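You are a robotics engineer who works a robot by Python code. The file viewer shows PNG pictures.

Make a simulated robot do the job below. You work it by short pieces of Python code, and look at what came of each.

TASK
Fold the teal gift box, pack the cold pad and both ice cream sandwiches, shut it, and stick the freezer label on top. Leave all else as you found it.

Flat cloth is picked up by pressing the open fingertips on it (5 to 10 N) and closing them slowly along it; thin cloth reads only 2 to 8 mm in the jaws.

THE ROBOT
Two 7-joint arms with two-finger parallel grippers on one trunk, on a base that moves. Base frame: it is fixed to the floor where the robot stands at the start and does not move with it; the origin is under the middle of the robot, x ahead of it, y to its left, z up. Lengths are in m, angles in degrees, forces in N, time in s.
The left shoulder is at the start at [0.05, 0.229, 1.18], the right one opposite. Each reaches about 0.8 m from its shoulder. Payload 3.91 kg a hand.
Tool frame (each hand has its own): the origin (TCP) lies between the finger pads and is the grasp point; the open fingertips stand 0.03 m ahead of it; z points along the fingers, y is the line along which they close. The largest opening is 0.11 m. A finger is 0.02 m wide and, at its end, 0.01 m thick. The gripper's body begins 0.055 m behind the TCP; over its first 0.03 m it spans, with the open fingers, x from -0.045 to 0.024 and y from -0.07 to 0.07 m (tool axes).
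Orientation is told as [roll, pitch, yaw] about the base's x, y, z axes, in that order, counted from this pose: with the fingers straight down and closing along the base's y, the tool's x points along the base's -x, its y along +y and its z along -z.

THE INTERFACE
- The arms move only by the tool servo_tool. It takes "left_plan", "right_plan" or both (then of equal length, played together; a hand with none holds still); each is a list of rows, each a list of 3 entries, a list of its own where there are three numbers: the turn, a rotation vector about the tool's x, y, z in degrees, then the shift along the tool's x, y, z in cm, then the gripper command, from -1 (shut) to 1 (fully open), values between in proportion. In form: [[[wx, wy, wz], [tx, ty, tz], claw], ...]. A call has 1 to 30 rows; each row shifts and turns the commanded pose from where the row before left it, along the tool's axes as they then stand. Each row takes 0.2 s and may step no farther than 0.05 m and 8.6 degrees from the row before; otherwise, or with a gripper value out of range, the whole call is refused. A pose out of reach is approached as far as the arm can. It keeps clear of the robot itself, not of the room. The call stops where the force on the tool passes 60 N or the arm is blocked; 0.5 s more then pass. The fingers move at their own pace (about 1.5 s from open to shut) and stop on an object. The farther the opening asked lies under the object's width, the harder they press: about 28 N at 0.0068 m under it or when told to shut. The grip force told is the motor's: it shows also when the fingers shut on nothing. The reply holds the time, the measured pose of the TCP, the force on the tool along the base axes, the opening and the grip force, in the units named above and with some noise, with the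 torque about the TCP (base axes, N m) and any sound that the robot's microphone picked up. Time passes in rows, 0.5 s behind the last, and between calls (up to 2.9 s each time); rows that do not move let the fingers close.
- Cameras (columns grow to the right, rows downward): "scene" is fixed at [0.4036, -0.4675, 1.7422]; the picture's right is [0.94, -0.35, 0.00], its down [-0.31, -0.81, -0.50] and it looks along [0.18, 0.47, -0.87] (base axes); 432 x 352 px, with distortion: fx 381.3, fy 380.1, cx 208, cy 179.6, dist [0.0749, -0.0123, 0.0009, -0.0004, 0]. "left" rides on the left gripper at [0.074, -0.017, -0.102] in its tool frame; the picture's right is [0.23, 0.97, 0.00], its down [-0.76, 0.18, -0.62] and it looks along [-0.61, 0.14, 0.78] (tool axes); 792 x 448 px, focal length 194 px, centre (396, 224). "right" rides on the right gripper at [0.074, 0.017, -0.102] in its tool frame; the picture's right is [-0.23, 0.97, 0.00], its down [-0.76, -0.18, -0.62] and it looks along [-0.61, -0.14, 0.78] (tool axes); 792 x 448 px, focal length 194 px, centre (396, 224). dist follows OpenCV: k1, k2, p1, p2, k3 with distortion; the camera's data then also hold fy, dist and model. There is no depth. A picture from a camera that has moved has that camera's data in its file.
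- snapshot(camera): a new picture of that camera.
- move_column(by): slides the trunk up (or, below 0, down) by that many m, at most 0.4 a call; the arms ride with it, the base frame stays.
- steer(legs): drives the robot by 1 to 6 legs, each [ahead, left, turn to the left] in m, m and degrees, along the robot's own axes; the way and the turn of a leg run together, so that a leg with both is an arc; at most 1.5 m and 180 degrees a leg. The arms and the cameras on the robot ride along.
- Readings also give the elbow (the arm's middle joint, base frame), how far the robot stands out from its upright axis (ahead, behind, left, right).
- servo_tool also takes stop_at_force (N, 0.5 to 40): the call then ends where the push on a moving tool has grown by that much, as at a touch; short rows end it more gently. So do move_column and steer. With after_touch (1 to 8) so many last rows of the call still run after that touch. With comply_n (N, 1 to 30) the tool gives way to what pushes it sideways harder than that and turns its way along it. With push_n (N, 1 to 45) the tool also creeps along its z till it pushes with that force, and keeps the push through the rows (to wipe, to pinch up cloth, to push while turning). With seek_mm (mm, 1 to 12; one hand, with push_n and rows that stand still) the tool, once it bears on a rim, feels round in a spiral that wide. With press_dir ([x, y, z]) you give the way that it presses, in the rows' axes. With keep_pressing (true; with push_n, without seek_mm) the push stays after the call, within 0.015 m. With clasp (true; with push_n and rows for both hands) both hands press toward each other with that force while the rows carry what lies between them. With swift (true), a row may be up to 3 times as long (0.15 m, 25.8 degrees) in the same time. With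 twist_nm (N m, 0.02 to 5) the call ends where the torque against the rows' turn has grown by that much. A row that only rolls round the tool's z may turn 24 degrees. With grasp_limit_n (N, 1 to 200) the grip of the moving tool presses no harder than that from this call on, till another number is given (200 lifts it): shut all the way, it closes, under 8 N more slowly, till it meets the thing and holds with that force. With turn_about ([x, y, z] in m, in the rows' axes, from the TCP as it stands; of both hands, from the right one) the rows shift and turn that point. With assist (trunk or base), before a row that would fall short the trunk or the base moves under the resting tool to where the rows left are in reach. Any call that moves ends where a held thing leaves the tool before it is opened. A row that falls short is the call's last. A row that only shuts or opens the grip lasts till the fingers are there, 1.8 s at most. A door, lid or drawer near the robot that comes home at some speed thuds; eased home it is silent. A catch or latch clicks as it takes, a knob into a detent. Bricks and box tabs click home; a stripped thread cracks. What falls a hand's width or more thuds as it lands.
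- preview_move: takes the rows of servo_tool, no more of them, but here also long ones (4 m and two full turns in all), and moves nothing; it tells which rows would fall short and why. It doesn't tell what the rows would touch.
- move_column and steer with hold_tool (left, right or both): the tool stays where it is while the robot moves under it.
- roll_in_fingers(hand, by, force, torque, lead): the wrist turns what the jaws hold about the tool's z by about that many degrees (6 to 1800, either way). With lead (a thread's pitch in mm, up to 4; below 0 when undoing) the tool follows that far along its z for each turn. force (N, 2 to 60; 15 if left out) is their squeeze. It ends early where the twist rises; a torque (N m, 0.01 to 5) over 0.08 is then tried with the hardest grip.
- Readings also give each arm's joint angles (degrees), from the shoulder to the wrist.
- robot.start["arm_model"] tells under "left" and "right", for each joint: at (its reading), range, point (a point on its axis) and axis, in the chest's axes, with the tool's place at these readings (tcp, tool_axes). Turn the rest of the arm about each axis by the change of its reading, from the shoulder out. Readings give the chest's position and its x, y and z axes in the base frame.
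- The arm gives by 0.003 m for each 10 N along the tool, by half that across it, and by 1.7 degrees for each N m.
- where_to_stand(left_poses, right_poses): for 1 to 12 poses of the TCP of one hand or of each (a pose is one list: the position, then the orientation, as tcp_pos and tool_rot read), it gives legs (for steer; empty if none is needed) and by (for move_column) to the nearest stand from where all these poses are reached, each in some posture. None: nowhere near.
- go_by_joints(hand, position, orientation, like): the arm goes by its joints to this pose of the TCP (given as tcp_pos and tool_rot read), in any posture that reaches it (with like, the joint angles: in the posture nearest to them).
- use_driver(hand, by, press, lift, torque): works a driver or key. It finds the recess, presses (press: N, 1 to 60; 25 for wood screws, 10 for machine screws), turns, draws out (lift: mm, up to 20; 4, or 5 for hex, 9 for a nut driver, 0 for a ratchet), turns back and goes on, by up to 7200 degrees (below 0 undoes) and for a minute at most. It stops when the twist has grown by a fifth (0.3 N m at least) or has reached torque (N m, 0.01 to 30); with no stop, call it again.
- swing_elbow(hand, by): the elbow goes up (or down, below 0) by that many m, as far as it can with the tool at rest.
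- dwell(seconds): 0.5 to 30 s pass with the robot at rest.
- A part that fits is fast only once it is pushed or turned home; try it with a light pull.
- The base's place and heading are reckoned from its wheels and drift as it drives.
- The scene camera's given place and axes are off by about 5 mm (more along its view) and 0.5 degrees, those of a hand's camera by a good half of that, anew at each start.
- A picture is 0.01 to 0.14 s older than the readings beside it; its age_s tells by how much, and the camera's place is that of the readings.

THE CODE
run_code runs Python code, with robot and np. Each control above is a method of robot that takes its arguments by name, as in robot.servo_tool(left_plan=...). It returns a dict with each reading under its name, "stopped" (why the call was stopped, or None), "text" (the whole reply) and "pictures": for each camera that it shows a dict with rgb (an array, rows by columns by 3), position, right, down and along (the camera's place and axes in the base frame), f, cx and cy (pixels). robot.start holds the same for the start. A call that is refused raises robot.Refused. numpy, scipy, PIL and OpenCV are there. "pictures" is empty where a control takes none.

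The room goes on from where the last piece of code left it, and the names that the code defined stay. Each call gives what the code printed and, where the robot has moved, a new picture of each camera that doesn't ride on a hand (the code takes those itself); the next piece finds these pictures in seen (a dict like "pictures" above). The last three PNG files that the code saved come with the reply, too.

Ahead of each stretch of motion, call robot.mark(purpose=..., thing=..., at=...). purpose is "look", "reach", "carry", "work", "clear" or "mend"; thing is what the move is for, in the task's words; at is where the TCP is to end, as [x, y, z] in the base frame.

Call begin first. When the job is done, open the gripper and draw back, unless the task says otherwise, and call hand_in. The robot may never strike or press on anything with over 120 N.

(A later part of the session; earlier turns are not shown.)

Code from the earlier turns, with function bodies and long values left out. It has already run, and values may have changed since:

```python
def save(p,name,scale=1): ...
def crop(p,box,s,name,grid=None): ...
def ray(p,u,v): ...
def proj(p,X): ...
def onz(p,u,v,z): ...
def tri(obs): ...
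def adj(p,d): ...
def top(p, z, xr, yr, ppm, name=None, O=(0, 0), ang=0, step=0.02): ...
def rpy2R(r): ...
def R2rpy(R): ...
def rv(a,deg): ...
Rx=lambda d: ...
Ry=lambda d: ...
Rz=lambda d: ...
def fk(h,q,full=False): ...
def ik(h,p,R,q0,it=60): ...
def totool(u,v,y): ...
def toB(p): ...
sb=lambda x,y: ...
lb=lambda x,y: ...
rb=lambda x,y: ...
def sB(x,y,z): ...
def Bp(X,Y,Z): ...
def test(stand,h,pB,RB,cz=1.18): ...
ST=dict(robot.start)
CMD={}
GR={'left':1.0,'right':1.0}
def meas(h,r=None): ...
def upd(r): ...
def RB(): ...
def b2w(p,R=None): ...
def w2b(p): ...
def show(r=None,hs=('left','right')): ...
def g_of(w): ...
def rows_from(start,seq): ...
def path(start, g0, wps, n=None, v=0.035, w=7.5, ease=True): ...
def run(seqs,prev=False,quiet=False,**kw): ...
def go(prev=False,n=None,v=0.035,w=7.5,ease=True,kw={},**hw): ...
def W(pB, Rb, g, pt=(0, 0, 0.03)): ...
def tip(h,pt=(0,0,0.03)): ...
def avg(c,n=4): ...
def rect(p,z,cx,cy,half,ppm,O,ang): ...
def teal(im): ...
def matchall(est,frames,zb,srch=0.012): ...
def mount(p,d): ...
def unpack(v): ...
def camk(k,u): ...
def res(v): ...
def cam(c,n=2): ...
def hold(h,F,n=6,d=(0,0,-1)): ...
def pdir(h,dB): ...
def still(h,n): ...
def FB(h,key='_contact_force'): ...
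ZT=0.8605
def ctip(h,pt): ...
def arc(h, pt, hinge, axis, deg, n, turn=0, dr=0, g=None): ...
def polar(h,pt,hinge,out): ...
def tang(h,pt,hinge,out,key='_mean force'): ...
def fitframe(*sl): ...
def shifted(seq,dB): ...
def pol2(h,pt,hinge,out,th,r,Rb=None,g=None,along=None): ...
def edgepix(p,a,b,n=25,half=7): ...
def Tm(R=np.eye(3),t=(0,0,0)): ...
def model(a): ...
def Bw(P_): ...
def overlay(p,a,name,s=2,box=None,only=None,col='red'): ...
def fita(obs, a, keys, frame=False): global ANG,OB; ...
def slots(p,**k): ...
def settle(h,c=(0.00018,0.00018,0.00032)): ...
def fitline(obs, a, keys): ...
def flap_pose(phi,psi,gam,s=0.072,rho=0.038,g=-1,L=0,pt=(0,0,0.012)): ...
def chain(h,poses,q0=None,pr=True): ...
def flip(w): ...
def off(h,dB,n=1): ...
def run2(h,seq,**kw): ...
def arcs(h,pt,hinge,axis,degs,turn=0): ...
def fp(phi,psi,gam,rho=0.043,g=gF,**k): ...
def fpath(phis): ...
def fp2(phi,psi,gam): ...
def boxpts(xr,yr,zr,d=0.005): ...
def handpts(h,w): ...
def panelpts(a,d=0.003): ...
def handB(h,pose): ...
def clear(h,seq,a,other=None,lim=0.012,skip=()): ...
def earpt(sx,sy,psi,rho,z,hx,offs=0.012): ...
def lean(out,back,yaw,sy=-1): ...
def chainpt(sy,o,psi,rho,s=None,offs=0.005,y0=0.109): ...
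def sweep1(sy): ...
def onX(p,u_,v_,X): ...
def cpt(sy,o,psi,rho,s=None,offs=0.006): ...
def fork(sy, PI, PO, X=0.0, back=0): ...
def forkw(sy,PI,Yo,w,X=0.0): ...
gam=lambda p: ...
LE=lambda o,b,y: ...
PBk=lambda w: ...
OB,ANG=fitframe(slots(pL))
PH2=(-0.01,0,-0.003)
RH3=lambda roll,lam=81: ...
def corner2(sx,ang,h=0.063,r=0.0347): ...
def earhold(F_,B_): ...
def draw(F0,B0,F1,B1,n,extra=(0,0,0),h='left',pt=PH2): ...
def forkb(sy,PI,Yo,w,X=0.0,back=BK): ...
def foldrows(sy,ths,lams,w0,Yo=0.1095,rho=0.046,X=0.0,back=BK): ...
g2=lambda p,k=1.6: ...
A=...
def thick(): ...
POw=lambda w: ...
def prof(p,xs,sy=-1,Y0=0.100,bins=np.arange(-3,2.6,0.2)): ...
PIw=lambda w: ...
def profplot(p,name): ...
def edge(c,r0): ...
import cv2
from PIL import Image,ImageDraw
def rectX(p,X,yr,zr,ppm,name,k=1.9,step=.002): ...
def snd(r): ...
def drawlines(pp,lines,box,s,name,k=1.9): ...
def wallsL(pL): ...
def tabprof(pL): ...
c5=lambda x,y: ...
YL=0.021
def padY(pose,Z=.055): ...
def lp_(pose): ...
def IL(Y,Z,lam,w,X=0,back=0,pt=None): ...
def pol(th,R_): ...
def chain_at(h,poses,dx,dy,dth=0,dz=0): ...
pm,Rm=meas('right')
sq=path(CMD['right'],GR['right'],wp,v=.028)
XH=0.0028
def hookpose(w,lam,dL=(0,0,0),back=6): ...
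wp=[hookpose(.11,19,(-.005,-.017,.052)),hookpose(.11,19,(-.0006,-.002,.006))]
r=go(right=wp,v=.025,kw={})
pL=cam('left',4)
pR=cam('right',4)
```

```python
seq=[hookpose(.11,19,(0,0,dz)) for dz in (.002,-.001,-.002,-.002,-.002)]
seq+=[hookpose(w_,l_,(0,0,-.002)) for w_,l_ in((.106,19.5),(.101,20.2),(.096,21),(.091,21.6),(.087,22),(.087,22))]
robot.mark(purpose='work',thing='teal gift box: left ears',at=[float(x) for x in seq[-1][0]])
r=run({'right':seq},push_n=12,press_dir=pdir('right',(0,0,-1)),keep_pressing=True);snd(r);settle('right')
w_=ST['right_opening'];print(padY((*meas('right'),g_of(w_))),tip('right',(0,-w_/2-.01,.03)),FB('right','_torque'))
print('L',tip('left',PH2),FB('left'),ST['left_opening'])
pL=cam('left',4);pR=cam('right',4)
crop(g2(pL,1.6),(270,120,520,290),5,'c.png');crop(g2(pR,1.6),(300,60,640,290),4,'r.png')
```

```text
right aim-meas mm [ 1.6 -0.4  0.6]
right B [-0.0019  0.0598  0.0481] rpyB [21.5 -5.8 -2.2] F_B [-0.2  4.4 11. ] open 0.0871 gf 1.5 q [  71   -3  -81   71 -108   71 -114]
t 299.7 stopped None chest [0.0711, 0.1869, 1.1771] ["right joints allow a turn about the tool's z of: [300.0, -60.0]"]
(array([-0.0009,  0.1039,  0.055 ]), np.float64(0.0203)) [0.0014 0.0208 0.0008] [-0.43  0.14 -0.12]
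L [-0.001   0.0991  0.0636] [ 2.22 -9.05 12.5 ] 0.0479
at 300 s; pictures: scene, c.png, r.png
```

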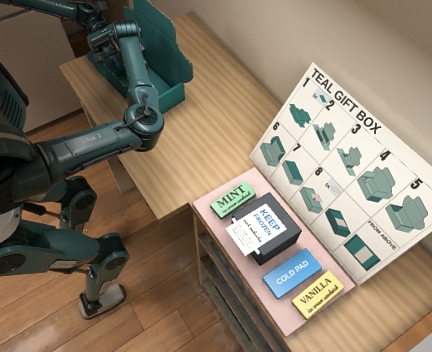

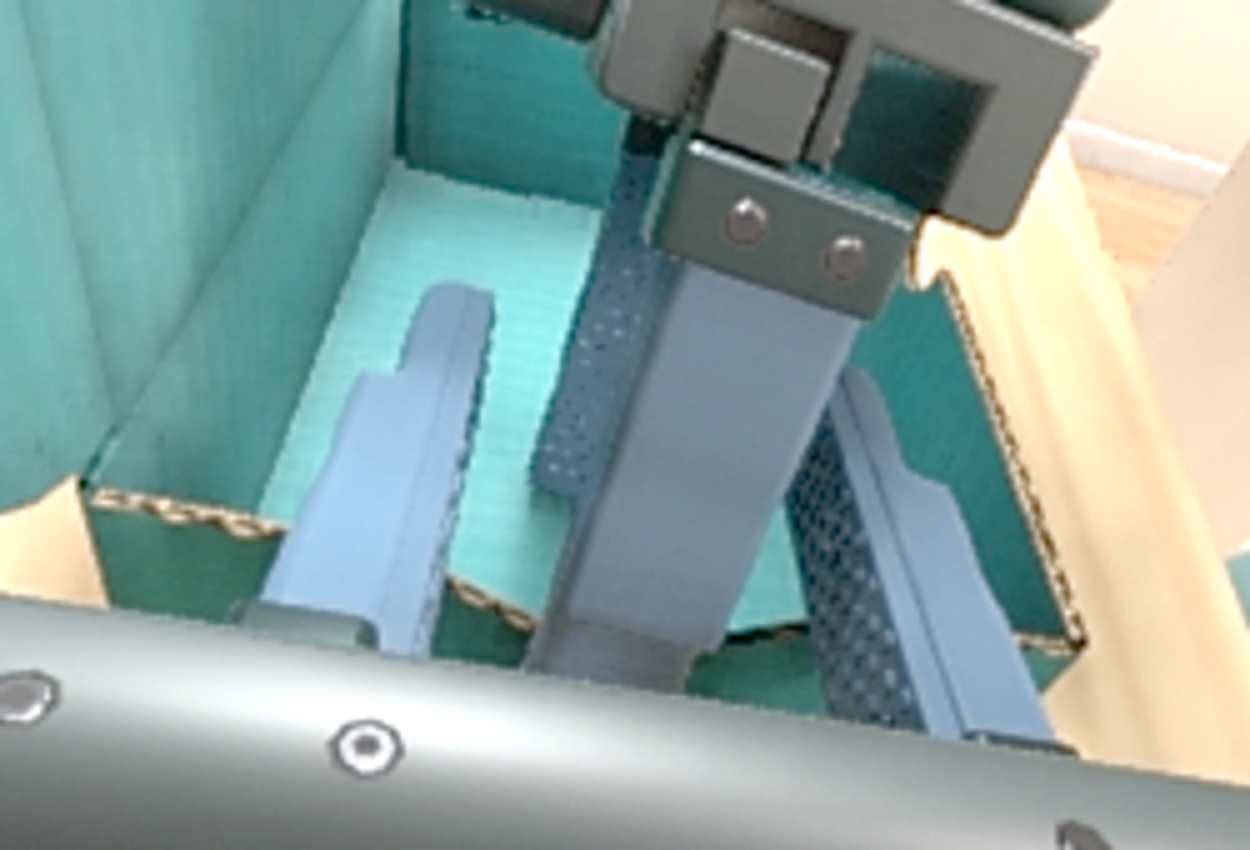

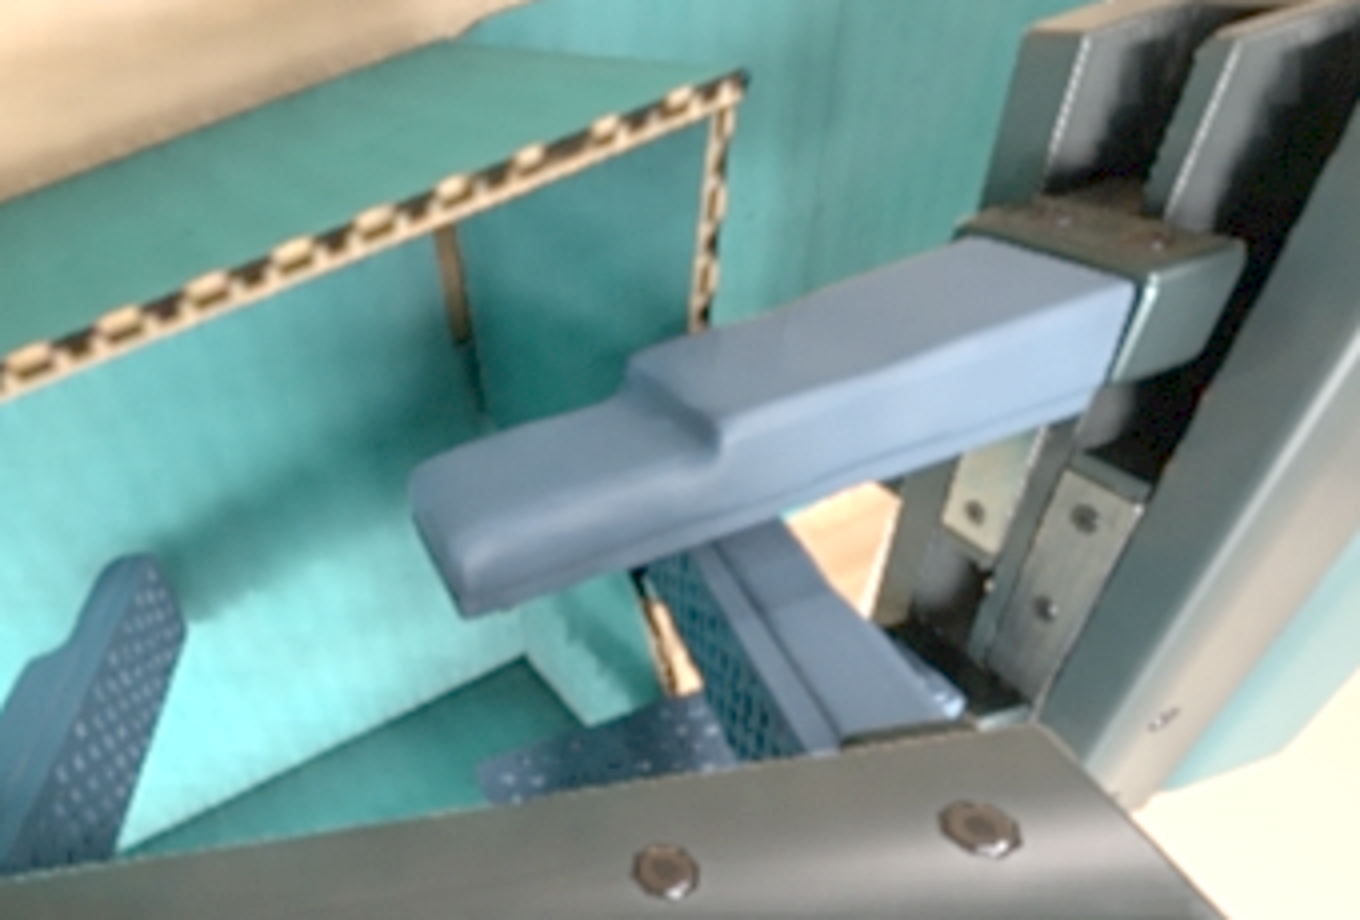

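```python
PT=(0.01,0,0.03)
def IL2(Y,Z,lam,yaw=90,w=0,X=0,back=0,pt=PT): return W((X,Y,Z),lean(lam,back,yaw,1),g_of(w),pt)
settle('left');pm,Rm=meas('left');print(tip('left',PT),ctip('left',PT))
wp=[(pm+RB()@[0,.003,.012],Rm,g_of(.05)),IL2(.145,.10,74,w=.045,X=.002),IL2(.215,.085,58,w=.015,X=.018),IL2(.268,.04,43,X=.031),IL2(.27,.012,40,X=.033)]
sL=path(CMD['left'],GR['left'],wp,v=.03)
pR_,RR_=CMD['right'];Lw=pR_+RR_@[0,-.0535,.03]
def yawL(a): Q=Rz(a);return (Lw+Q@(pR_-Lw),Q@RR_,GR['right'])
sR=[yawL(-.7),yawL(-1.4)]+[yawL(-1.4)]*(len(sL)-2)
clear('left',sL[::2]+[sL[-1]],dict(A,eFL=91,eBL=91),other=sR[-1])
chain('left',sL[::3]+[sL[-1]])
run({'left':sL,'right':sR},prev=True);print(len(sL))
```

```text
[-0.0012  0.0635  0.0784] [-0.0016  0.0661  0.0763]
0 [-0.001  0.068  0.078] ['fing-eFL 9', 'fing-eBL 10', 'fing-OTHER 12', 'body-fL 1']
1 [-0.001  0.104  0.089] ['fing-OTHER 11']
2 [0.006 0.168 0.088] []
3 [0.019 0.224 0.075] []
4 [0.031 0.274 0.037] []
5 [0.033 0.278 0.006] ['fing-table -1']
6 [0.033 0.278 0.006] ['fing-table -1']
[  50   62  -75   89  -14   55 -109] err 0.000 tcp [-0.001  0.097  0.082] wrist [-0.    0.29  0.11] elbow [-0.24  0.43  0.22] cam [0.02 0.19 0.17]
[  52   70  -72   87  -20   63 -103] err 0.000 tcp [0.001 0.168 0.099] wrist [0.   0.35 0.15] elbow [-0.27  0.45  0.25] cam [0.02 0.25 0.2 ]
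[ 59  73 -72  80 -37  72 -94] err 0.000 tcp [0.019 0.249 0.092] wrist [0.02 0.41 0.2 ] elbow [-0.27  0.46  0.27] cam [0.04 0.29 0.21]
[ 60  70 -75  73 -53  73 -93] err 0.000 tcp [0.032 0.297 0.039] wrist [0.03 0.42 0.18] elbow [-0.26  0.45  0.26] cam [0.05 0.31 0.16]
[ 59  69 -74  72 -55  72 -93] err 0.000 tcp [0.033 0.297 0.029] wrist [0.03 0.42 0.17] elbow [-0.25  0.45  0.26] cam [0.05 0.31 0.15]
every row is in reach
11
at 300 s; pictures: scene
```

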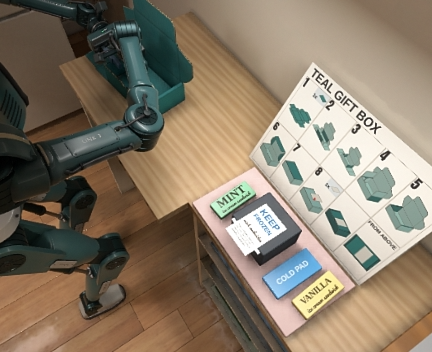

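```python
wp[0]=(pm+RB()@[-.001,.009,.011],Rm,g_of(.05))
sL=path(CMD['left'],GR['left'],wp,v=.03)
sR=[yawL(-.7),yawL(-1.4)]+[yawL(-1.4)]*(len(sL)-2)
robot.mark(purpose='reach',thing='teal gift box: left side flap',at=[float(x) for x in wp[-1][0]])
r=run({'left':sL,'right':sR});snd(r)
w_=ST['right_opening'];print(padY((*meas('right'),g_of(w_))),tip('right',(0,-w_/2-.01,.03)),tip('left',PT))
CMD['left']=meas('left')
pL=cam('left',4);pR=cam('right',4)
A.update(eFL=91,eBL=91)
overlay(g2(pL,1.4),A,'o.png',s=3,box=(200,0,620,290),only=['base','F','B','eFL','eBL','oL','iL']);crop(g2(pR,1.6),(300,40,700,290),3,'r.png')
top(g2(pL,1.4),ZT,(-.08,.08),(.2,.29),7000,'t.png',O=OB,ang=ANG,step=.01);
```

```text
left aim-meas mm [-0.  -2.8  3.8]
right aim-meas mm [-0.3  0.5 -2.1]
left B [0.033  0.2997 0.0248] rpyB [ 0.1 39.7 90. ] F_B [0.5 0.2 0.3] open 0.0 gf 22.0 q [ 69  69 -89  72 -49  69 -95]
right B [-0.0005  0.059   0.0471] rpyB [21.6 -5.6 -3.4] F_B [-0.5  0.1 10.8] open 0.0859 gf 0.1 q [  71   -3  -81   72 -108   71 -113]
t 302.8 stopped None chest [0.0708, 0.187, 1.1751] ["left joints allow a turn about the tool's z of: [80.0, -280.0]", "right joints allow a turn about the tool's z of: [300.0, -60.0]"]
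(array([0.0013, 0.102 , 0.055 ]), np.float64(0.0215)) [ 0.0018  0.0206 -0.0001] [0.033  0.2729 0.0081]
at 303 s; pictures: scene, o.png, r.png, t.png
```

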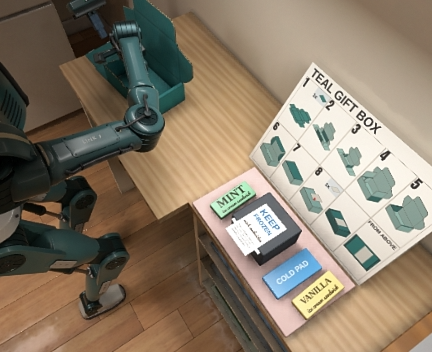

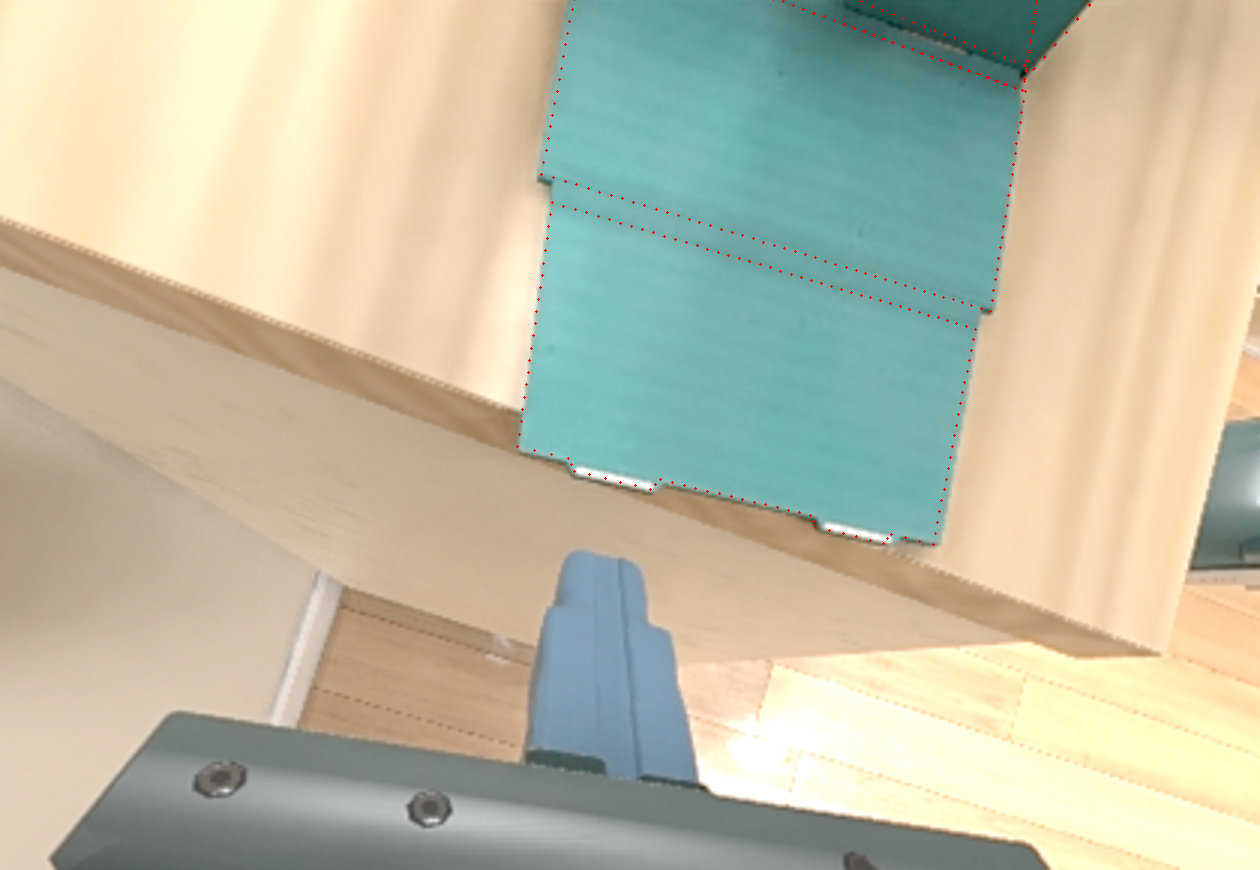

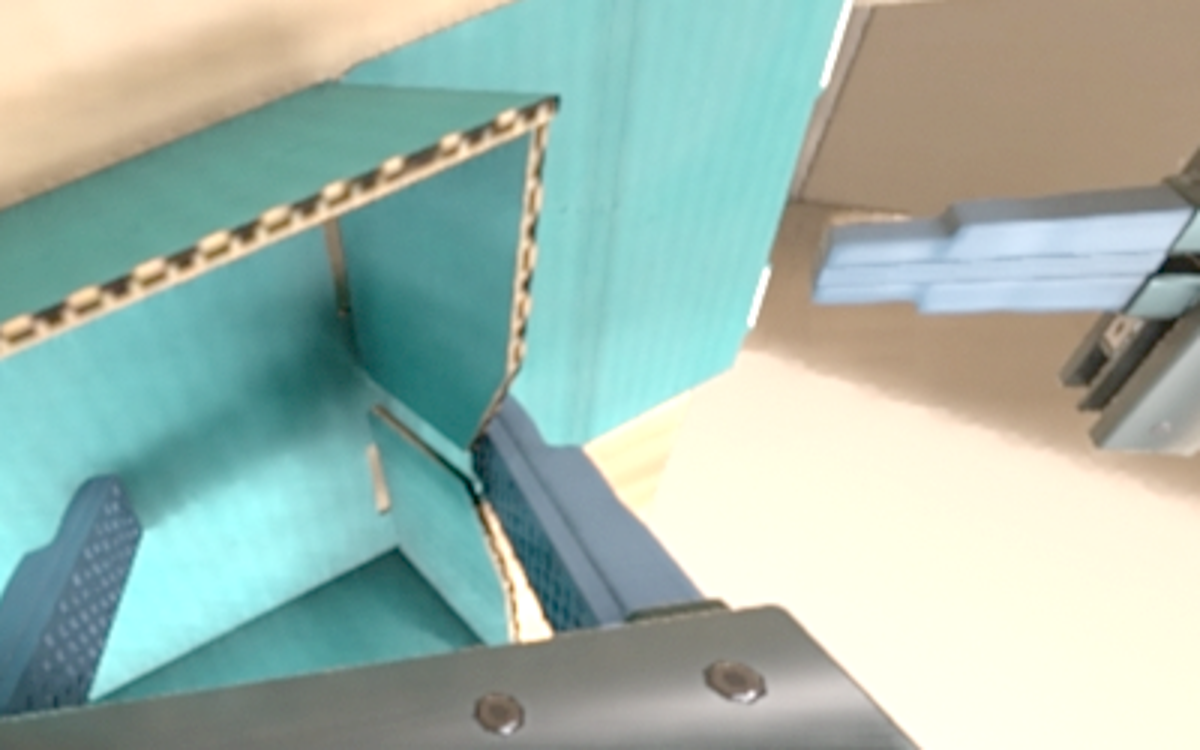

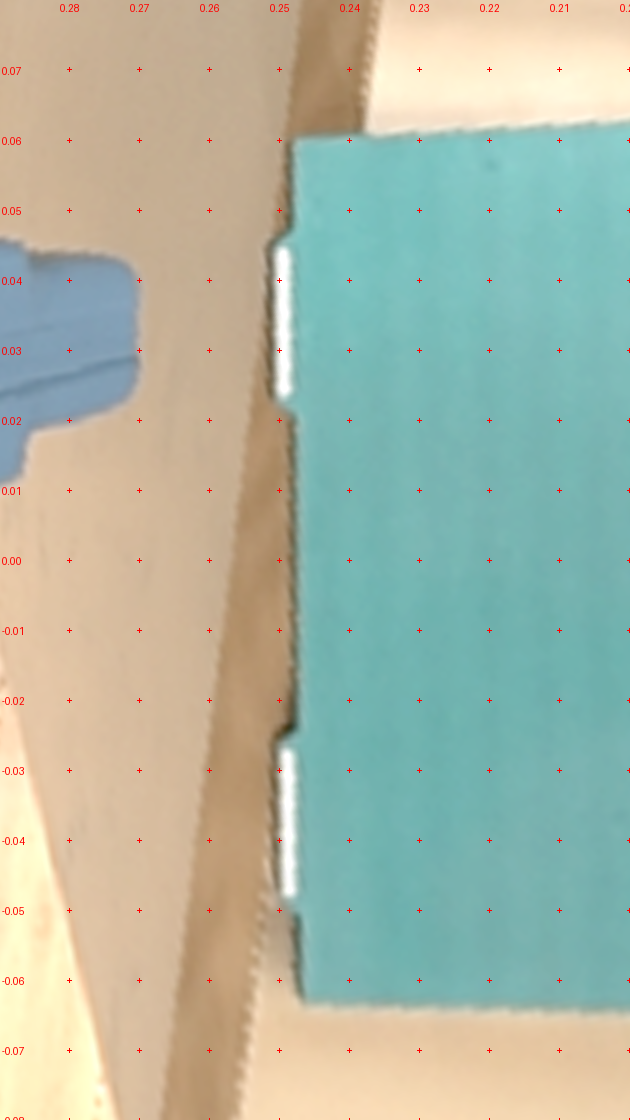

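```python
def ILc(YZ,lam,yaw,X,w=0,back=0):
    l=np.radians(lam);Y,Z=YZ
    return W((X,Y+.01*np.cos(l),Z-.01*np.sin(l)),lean(lam,back,yaw,1),g_of(w))
wp=[ILc((.262,-.006),40,90,.033),ILc((.2468,-.0085),40,90,.033),ILc((.2455,.002),40,90,.033),ILc(pol(6,.131),40,90,.032),ILc(pol(15,.126),40,90,.027),ILc(pol(26,.12),40,82,.018),
    ILc(pol(40,.114),40,58,.008,0,2),ILc(pol(55,.11),40,30,.002,0,4),ILc(pol(69,.11),40,4,0,0,5)]
s1=path(CMD['left'],GR['left'],wp[:4],v=.009,ease=False)
s2=path(s1[-1][:2],-1,wp[4:],v=.013,w=7,ease=False)
sq=s1+s2+[s2[-1]];print(len(s1),len(s2))
run({'left':sq},prev=True)
robot.mark(purpose='work',thing='teal gift box: left side wall',at=[float(x) for x in wp[-1][0]])
r=run({'left':sq});snd(r);print(FB('right'),tip('right',(0,-.053,.03)))
pL=cam('left',4);pR=cam('right',4)
A.update(oL=57,sL=15,iL=15)
overlay(g2(pL,1.4),A,'o.png',s=2,only=['base','F','B','eFL','eBL','oL','iL']);overlay(g2(pR,1.6),A,'r.png',s=3,box=(300,0,720,290),only=['oL','iL'])
```

```text
7 15
every row is in reach
left aim-meas mm [-0.3  1.  -0.3]
left B [-0.0023  0.1738  0.121 ] rpyB [-40.3  -1.3   6.4] F_B [-0.1  1.2 -0.3] open 0.0 gf 22.1 q [  72   74  -79  105  -64   59 -147]
t 307.7 stopped None chest [0.071, 0.1867, 1.1784] ["left joints allow a turn about the tool's z of: [20.0, -320.0]"]
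[ 0.19 -0.07 11.4 ] [ 0.0019  0.0205 -0.0001]
at 308 s; pictures: scene, o.png, r.png
```

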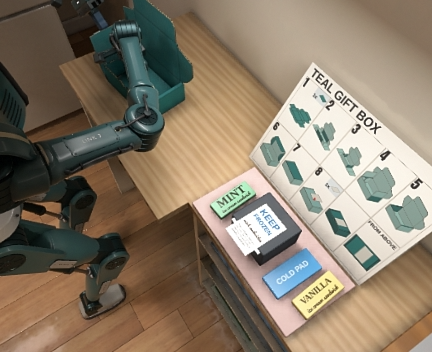

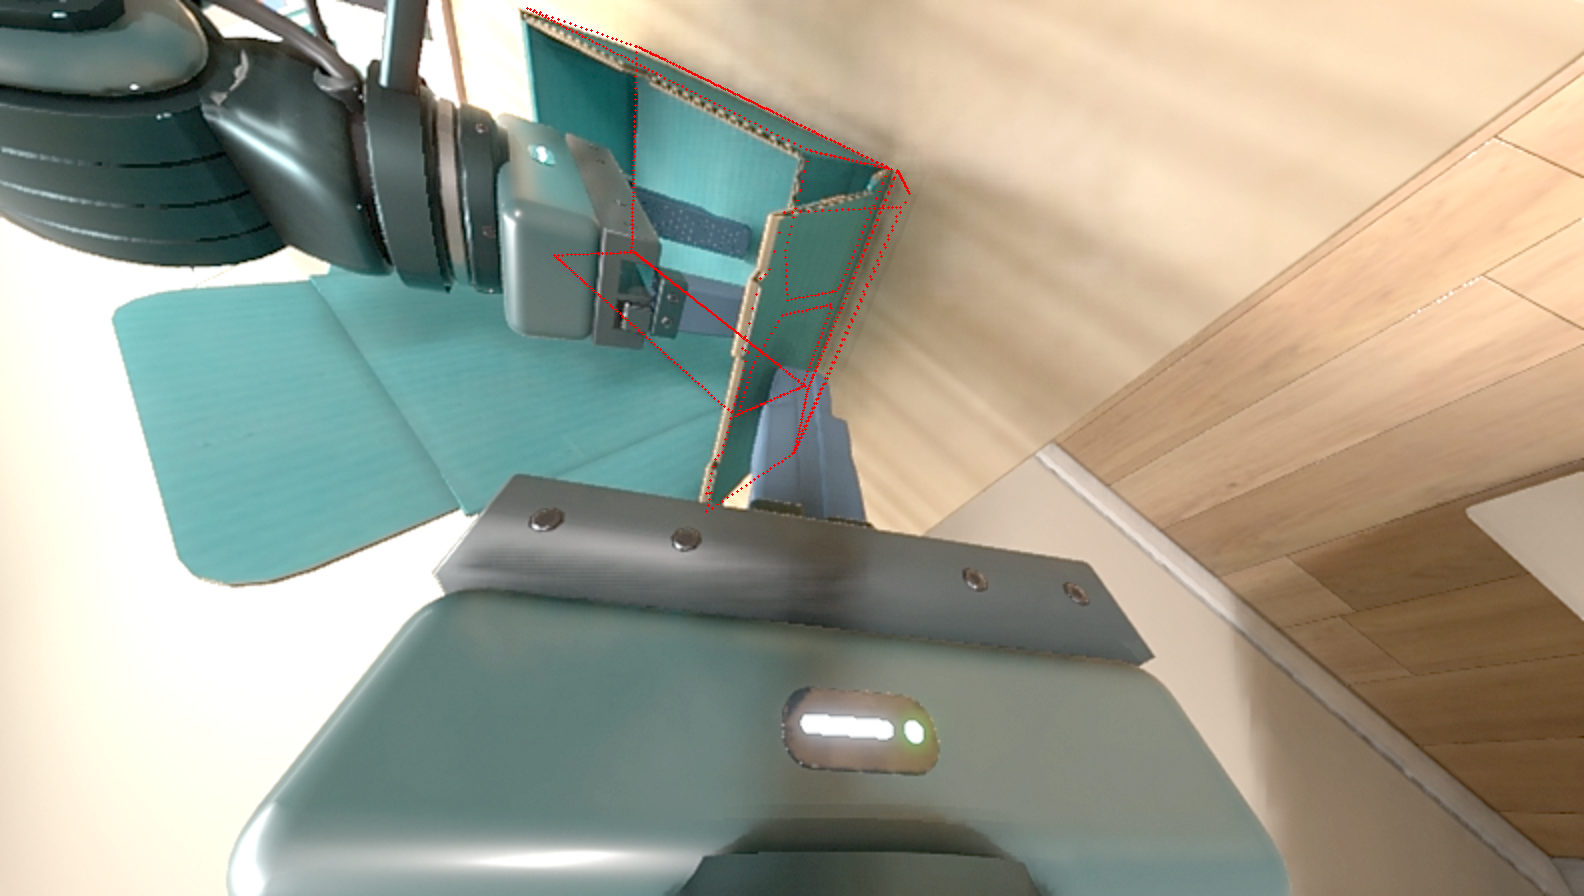

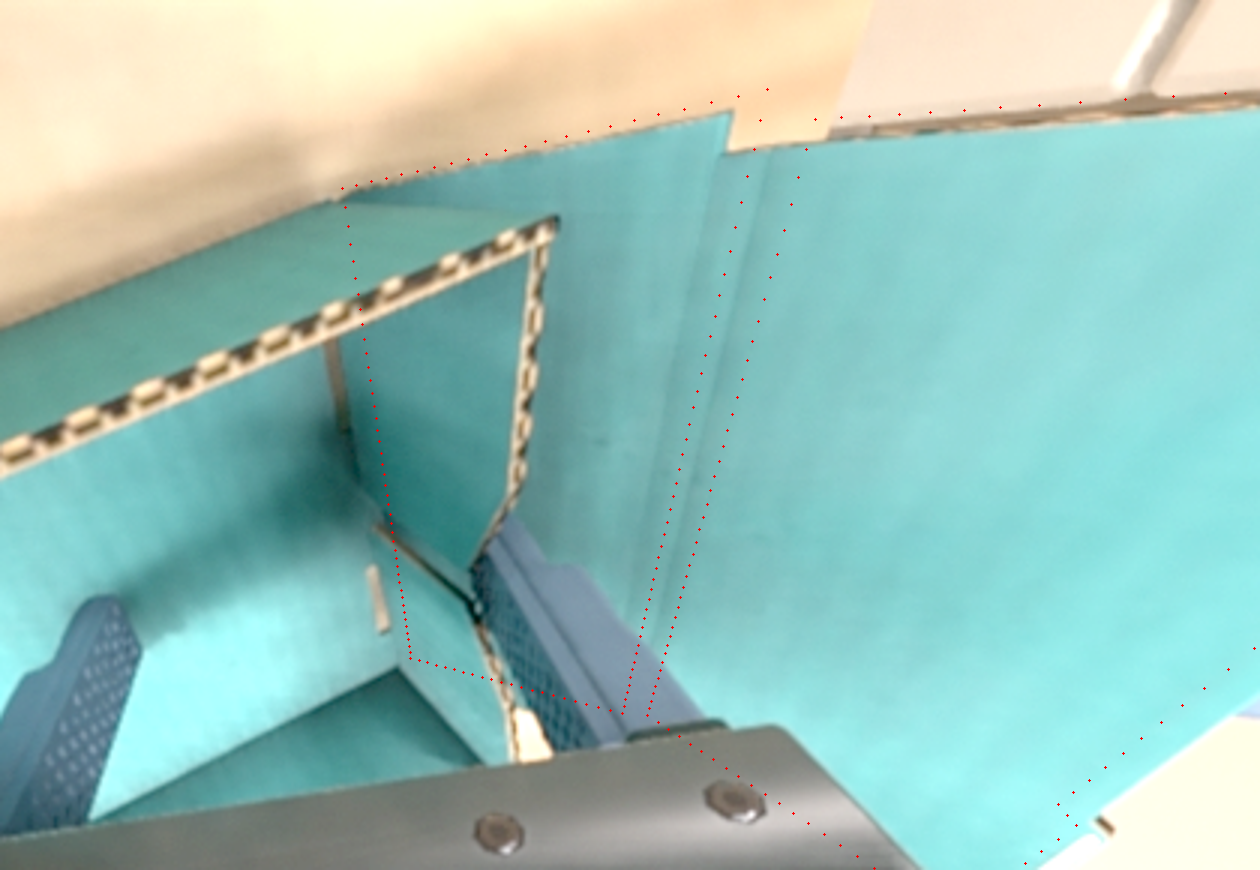

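```python
p,R=meas('right')
for u,v in((490,580),(1120,485),(415,685),(1228,600),(520,620)):
    o,d=ray(pR,u/2,v/2);o=R.T@(o-p);d=R.T@d;print((o+d*(.024-o[0])/d[0]).round(4))
# fit flap angles
obs=[(pR,'oL',1,300+733/3,110/3),(pL,'iL',1,770/2,214/2),(pL,'iL',10,706/2,500/2)]
A=fita(obs,A,['oL','iL']);print(A)
```

```text
[ 0.024  -0.0519 -0.0578]
[ 0.024   0.053  -0.0578]
[ 0.024  -0.0524 -0.0751]
[ 0.024   0.0528 -0.0756]
[ 0.024  -0.04   -0.0667]
res px [ 1.7  1.5  0.1 -1.4 -4.1  8.1] frame []
{'F': 90.3, 'B': 90, 'L': 0, 'fR': 5, 'eBR': 88, 'eFR': 88, 'oR': 90, 'sR': 89, 'iR': 91, 'eBL': 91, 'eFL': 91, 'oL': 68.9, 'sL': 15, 'iL': -8.8}
at 308 s; pictures: none, as the robot has not moved
```

```python
pR_,RR_=CMD['right'];w0=(GR['right']+1)*.055;Lw=pR_+RR_@[0,-w0/2-.008,.029]
def piv(da,w):
    R=RB()@Rx(da)@RB().T@RR_;return (Lw-R@[0,-w/2-.008,.029],R,g_of(w))
sR=[piv(a,w0) for a in (2,6,10.5,14,16.5)]+[piv(16.5,w) for w in np.linspace(w0,.002,11)[1:]]
def PIp(PI,lam,w,back=5): return W((0,PI[0],PI[1]),lean(lam,back,0,1),g_of(w),(0,-w/2,.03))
a0=path(CMD['left'],GR['left'],[PIp((.153,.099),40,.03)],n=5,ease=False)
a1=path(a0[-1][:2],a0[-1][2],[PIp((.123,.1055),40,.054)],n=6,ease=False)
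a2=path(a1[-1][:2],a1[-1][2],[PIp((.096,.1017),40,.054)],n=5,ease=False)
a3=path(a2[-1][:2],a2[-1][2],[forkb(1,(.0788,.0935),.1215,.054),forkb(1,(.067,.0935),.1108,.054)],n=7,ease=False)
sL=a0+a1+a2+a3;sR+=[sR[-1]]*(len(sL)-len(sR))
As=[dict(A,oL=o,sL=s,iL=i) for o,s,i in [(65,12,10)]*5+list(zip(np.linspace(68,84,6),[13]*6,[11]*6))+list(zip(np.linspace(86,90,5),np.linspace(14,17,5),np.linspace(11,14,5)))+list(zip([90]*7,np.linspace(20,40,7),np.linspace(15,25,7)))]
idx=[0,4,7,10,13,15,18,22]
clear('right',[sR[i] for i in idx],[As[i] for i in idx],other=[sL[i] for i in idx],skip=[('fing','base')])
clear('left',[sL[i] for i in idx],[As[i] for i in idx])
run({'left':sL,'right':sR},prev=True);
```

```text
0 [0.003 0.07  0.019] ['fing-eFL 2', 'fing-eBL 1', 'fing-oL 6', 'fing-table -3']
1 [0.003 0.063 0.03 ] ['fing-eFL 7', 'fing-eBL 7', 'fing-table -3']
2 [0.002 0.053 0.022] ['fing-table -3']
3 [0.002 0.043 0.015] ['fing-table -3', 'body-sR 9', 'body-iR 9']
4 [0.002 0.033 0.007] ['fing-table -3', 'body-eFR 4', 'body-eBR 9', 'body-oR 1', 'body-sR 0', 'body-iR 0']
5 [0.002 0.03  0.004] ['fing-table -3', 'body-eFR 1', 'body-eBR 4', 'body-oR 1', 'body-sR 2', 'body-iR 1']
6 [0.002 0.03  0.004] ['fing-table -3', 'body-eFR 1', 'body-eBR 4', 'body-oR 1', 'body-sR 2', 'body-iR 1']
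7 [0.002 0.03  0.004] ['fing-table -3', 'body-eFR 1', 'body-eBR 4', 'body-oR 1', 'body-sR 2', 'body-iR 1', 'body-iL 12', 'body-OTHER 28']
0 [0.    0.157 0.096] ['fing-iL 7']
1 [0.    0.164 0.089] ['fing-iL 5']
2 [0.    0.154 0.089] ['fing-iL 8']
3 [0.    0.144 0.088] ['fing-iL 12']
4 [0.    0.127 0.086] ['fing-iL 6']
5 [-0.     0.117  0.084] ['fing-iL 2']
6 [0.    0.105 0.078] ['fing-iL 1']
7 [0.    0.089 0.078] ['fing-eFL 10', 'fing-eBL 12', 'fing-oL 3', 'fing-sL 6', 'fing-iL 1']
every row is in reach
at 308 s; pictures: scene
```

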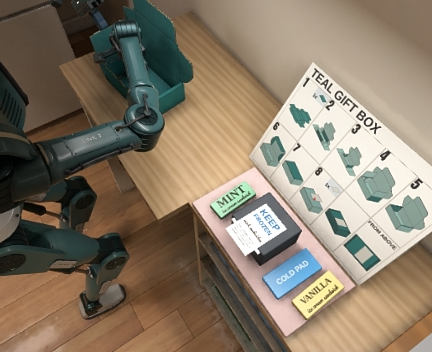

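```python
sR=[piv(a,w0) for a in (2,6,10.5,14,16.5)]+[piv(a,w) for a,w in zip(np.interp(range(10),[0,2,9],[16.5,16.5,13.5]),np.linspace(w0,.002,11)[1:])]
sR+=[sR[-1]]*(len(sL)-len(sR))
robot.mark(purpose='work',thing='teal gift box: left side wall',at=[float(x) for x in sL[-1][0]])
r=run({'left':sL,'right':sR});snd(r);print(FB('right'),tip('right',(0,-.01,.03)),FB('left','_torque'))
pL=cam('left',4);pR=cam('right',4)
A.update(oL=90,sL=40,iL=25,eFL=90,eBL=90)
overlay(g2(pL,1.4),A,'o.png',s=3,box=(220,0,620,290),only=['base','F','B','oL','iL']);overlay(g2(pR,1.6),A,'r.png',s=3,box=(300,0,720,290),only=['oL','iL','F','B'])
```

```text
left aim-meas mm [-0.4  0.2 -1.1]
right aim-meas mm [-1.3 -0.5 -2.9]
left B [-0.0022  0.1061  0.103 ] rpyB [-36.1  -4.    3. ] F_B [0.7 2.4 0.9] open 0.0541 gf 0.7 q [  75   65  -83  108  -76   56 -136]
right B [-0.0004  0.0135  0.0311] rpyB [36.2 -4.6 -4.9] F_B [-0.6  1.4 10.6] open 0.0 gf 21.7 q [  62   11  -76   81 -105   59 -121]
t 312.7 stopped None chest [0.0702, 0.1885, 1.1798] ["left joints allow a turn about the tool's z of: [30.0, -310.0]", "right joints allow a turn about the tool's z of: [320.0, -50.0]"]
[-0.58  1.37 10.6 ] [0.0028 0.0229 0.0011] [0.04 0.04 0.04]
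at 313 s; pictures: scene, o.png, r.png
```

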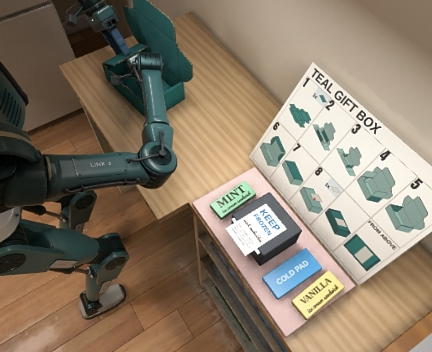

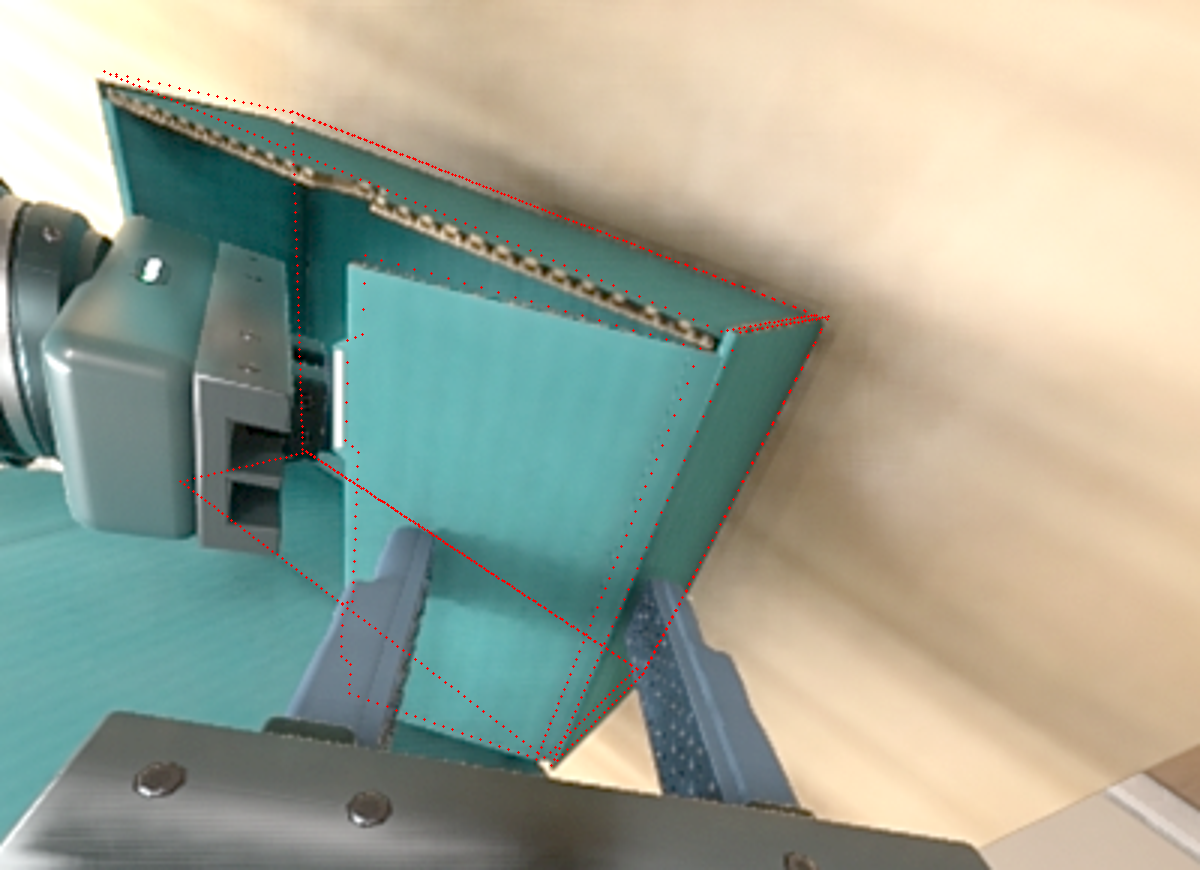

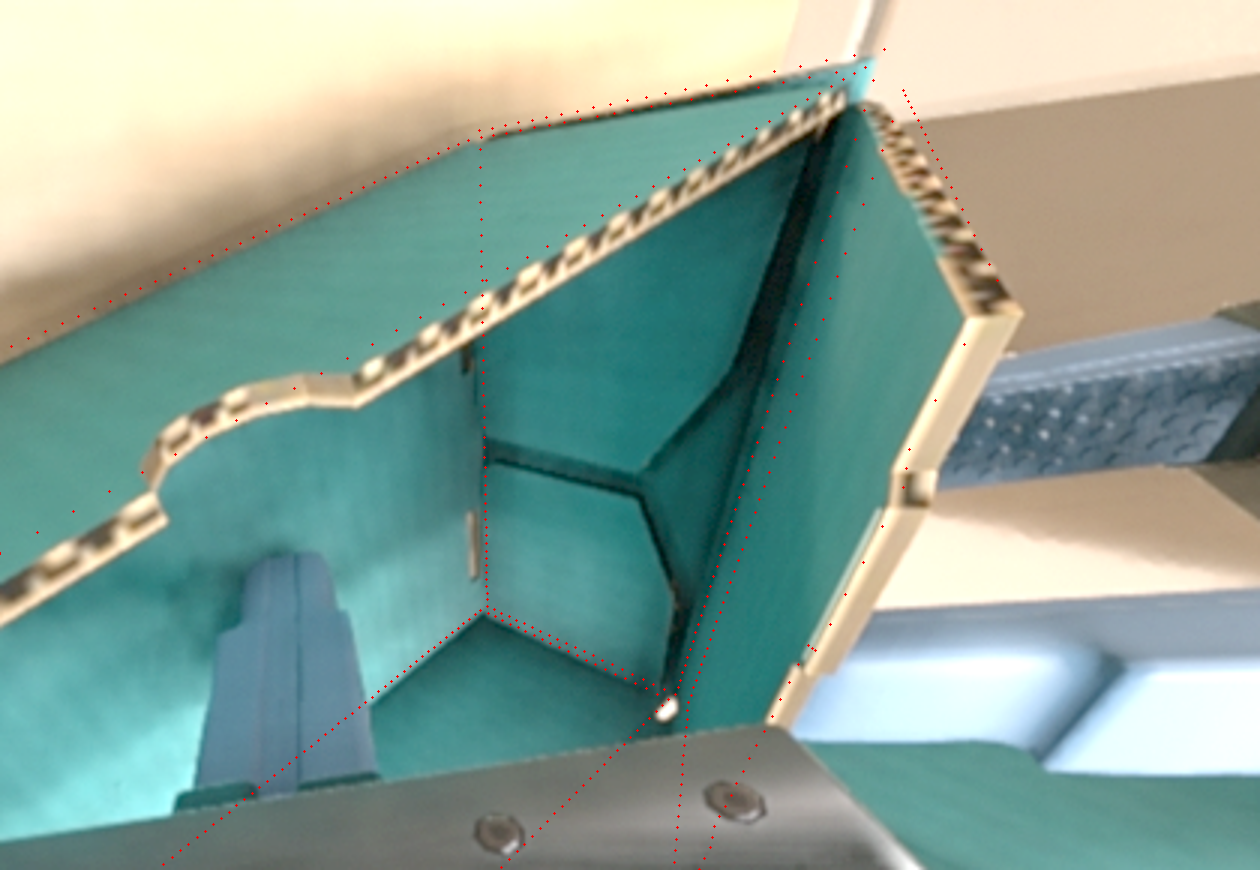

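```python
pL=cam('left',8);pR=cam('right',8)
crop(g2(pL,1.7),(420,85,510,140),13,'a.png');crop(g2(pR,1.7),(540,5,630,75),13,'b.png')
top(g2(pL,1.6),ZT+.069,(-.078,-.05),(.06,.116),20000,'t.png',O=OB,ang=ANG,step=.002);
print(w2b(pL['position']),w2b(pR['position']))
```

```text
[-0.086   0.1448  0.1919] [-0.0837 -0.0255  0.1126]
at 313 s; pictures: a.png, b.png, t.png
```

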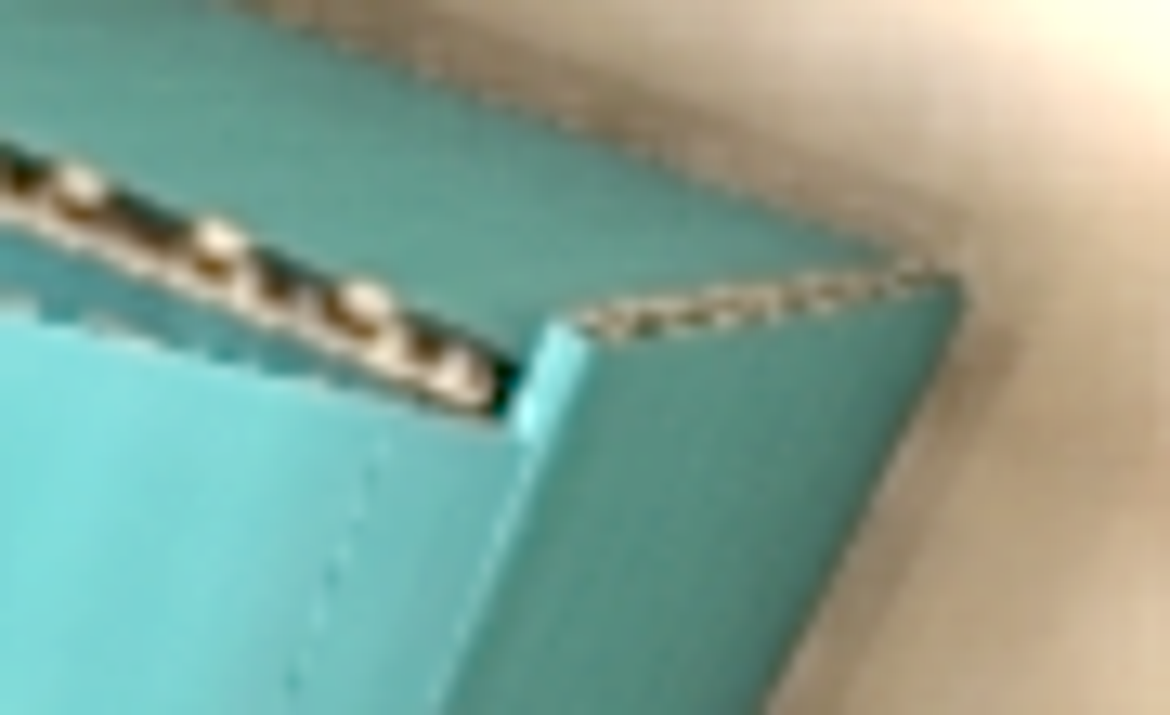

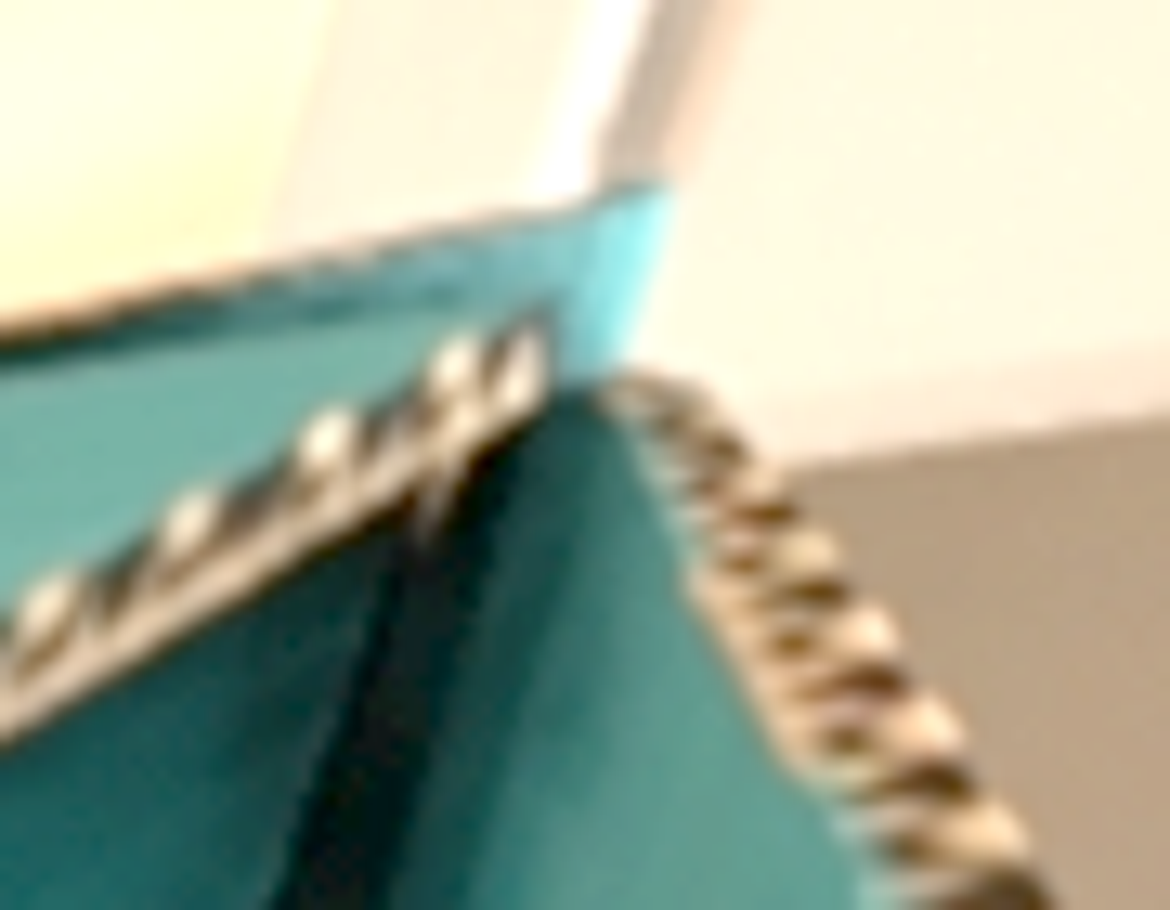

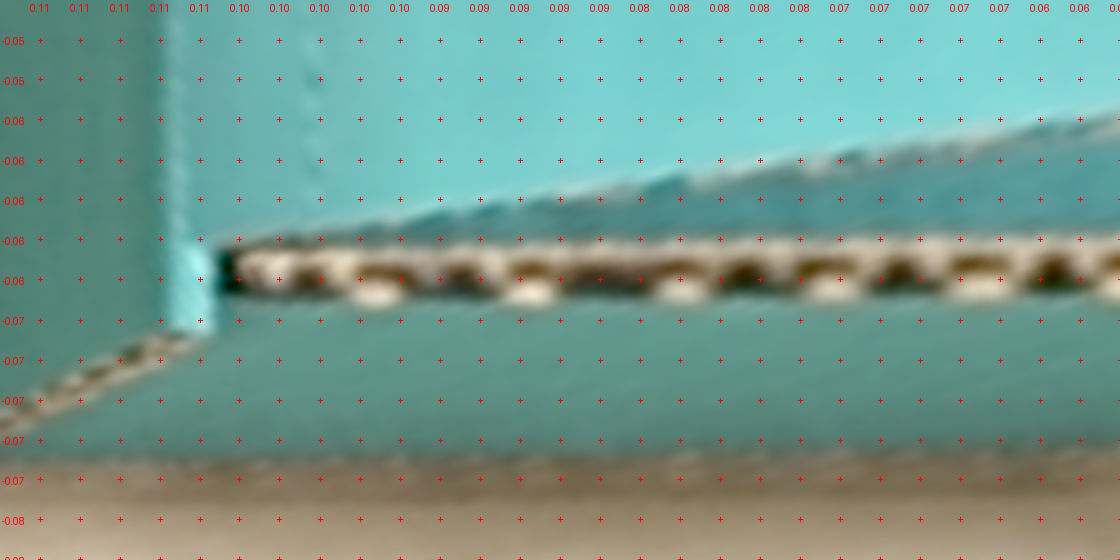

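```python
def rectY(p,Y,xr,zr,ppm,name,k=1.7,step=.002):
    xs=np.arange(xr[0],xr[1],1/ppm);zs=np.arange(zr[1],zr[0],-1/ppm)
    XX,ZZ=np.meshgrid(xs,zs)
    Pw=Bw(np.stack([XX.ravel(),np.full(XX.size,Y),ZZ.ravel()],1))
    uv=(proj(p,Pw)-.5).reshape(*XX.shape,2).astype(np.float32)
    im=cv2.remap(np.asarray(g2(p,k)['rgb']),uv[...,0],uv[...,1],cv2.INTER_CUBIC)
    I=Image.fromarray(im);D=ImageDraw.Draw(I)
    for x in np.arange(np.ceil(xr[0]/step)*step,xr[1],step):
        a=(x-xr[0])*ppm;D.text((a+2,2),'%.0f'%(x*1000),fill='red')
        for zz in np.arange(np.ceil(zr[0]/step)*step,zr[1],step):
            yy=(zr[1]-zz)*ppm;D.ellipse([a-1,yy-1,a+1,yy+1],fill='red')
    for zz in np.arange(np.ceil(zr[0]/step)*step,zr[1],step): D.text((2,(zr[1]-zz)*ppm),'%.0f'%(zz*1000),fill='red')
    I.save(name)
rectY(pR,.1035,(-.078,.078),(-.005,.082),9000,'a.png',k=2.0,step=.005)
crop(g2(pR,2.0),(480,190,560,255),14,'b.png')
pS=cam('scene',6);overlay(g2(pS,1.3),dict(A,B=90),'s.png',s=8,box=(90,0,200,120),only=['B','L','T','fR','fL','oR'])
```

```text
at 313 s; pictures: a.png, b.png, s.png
```

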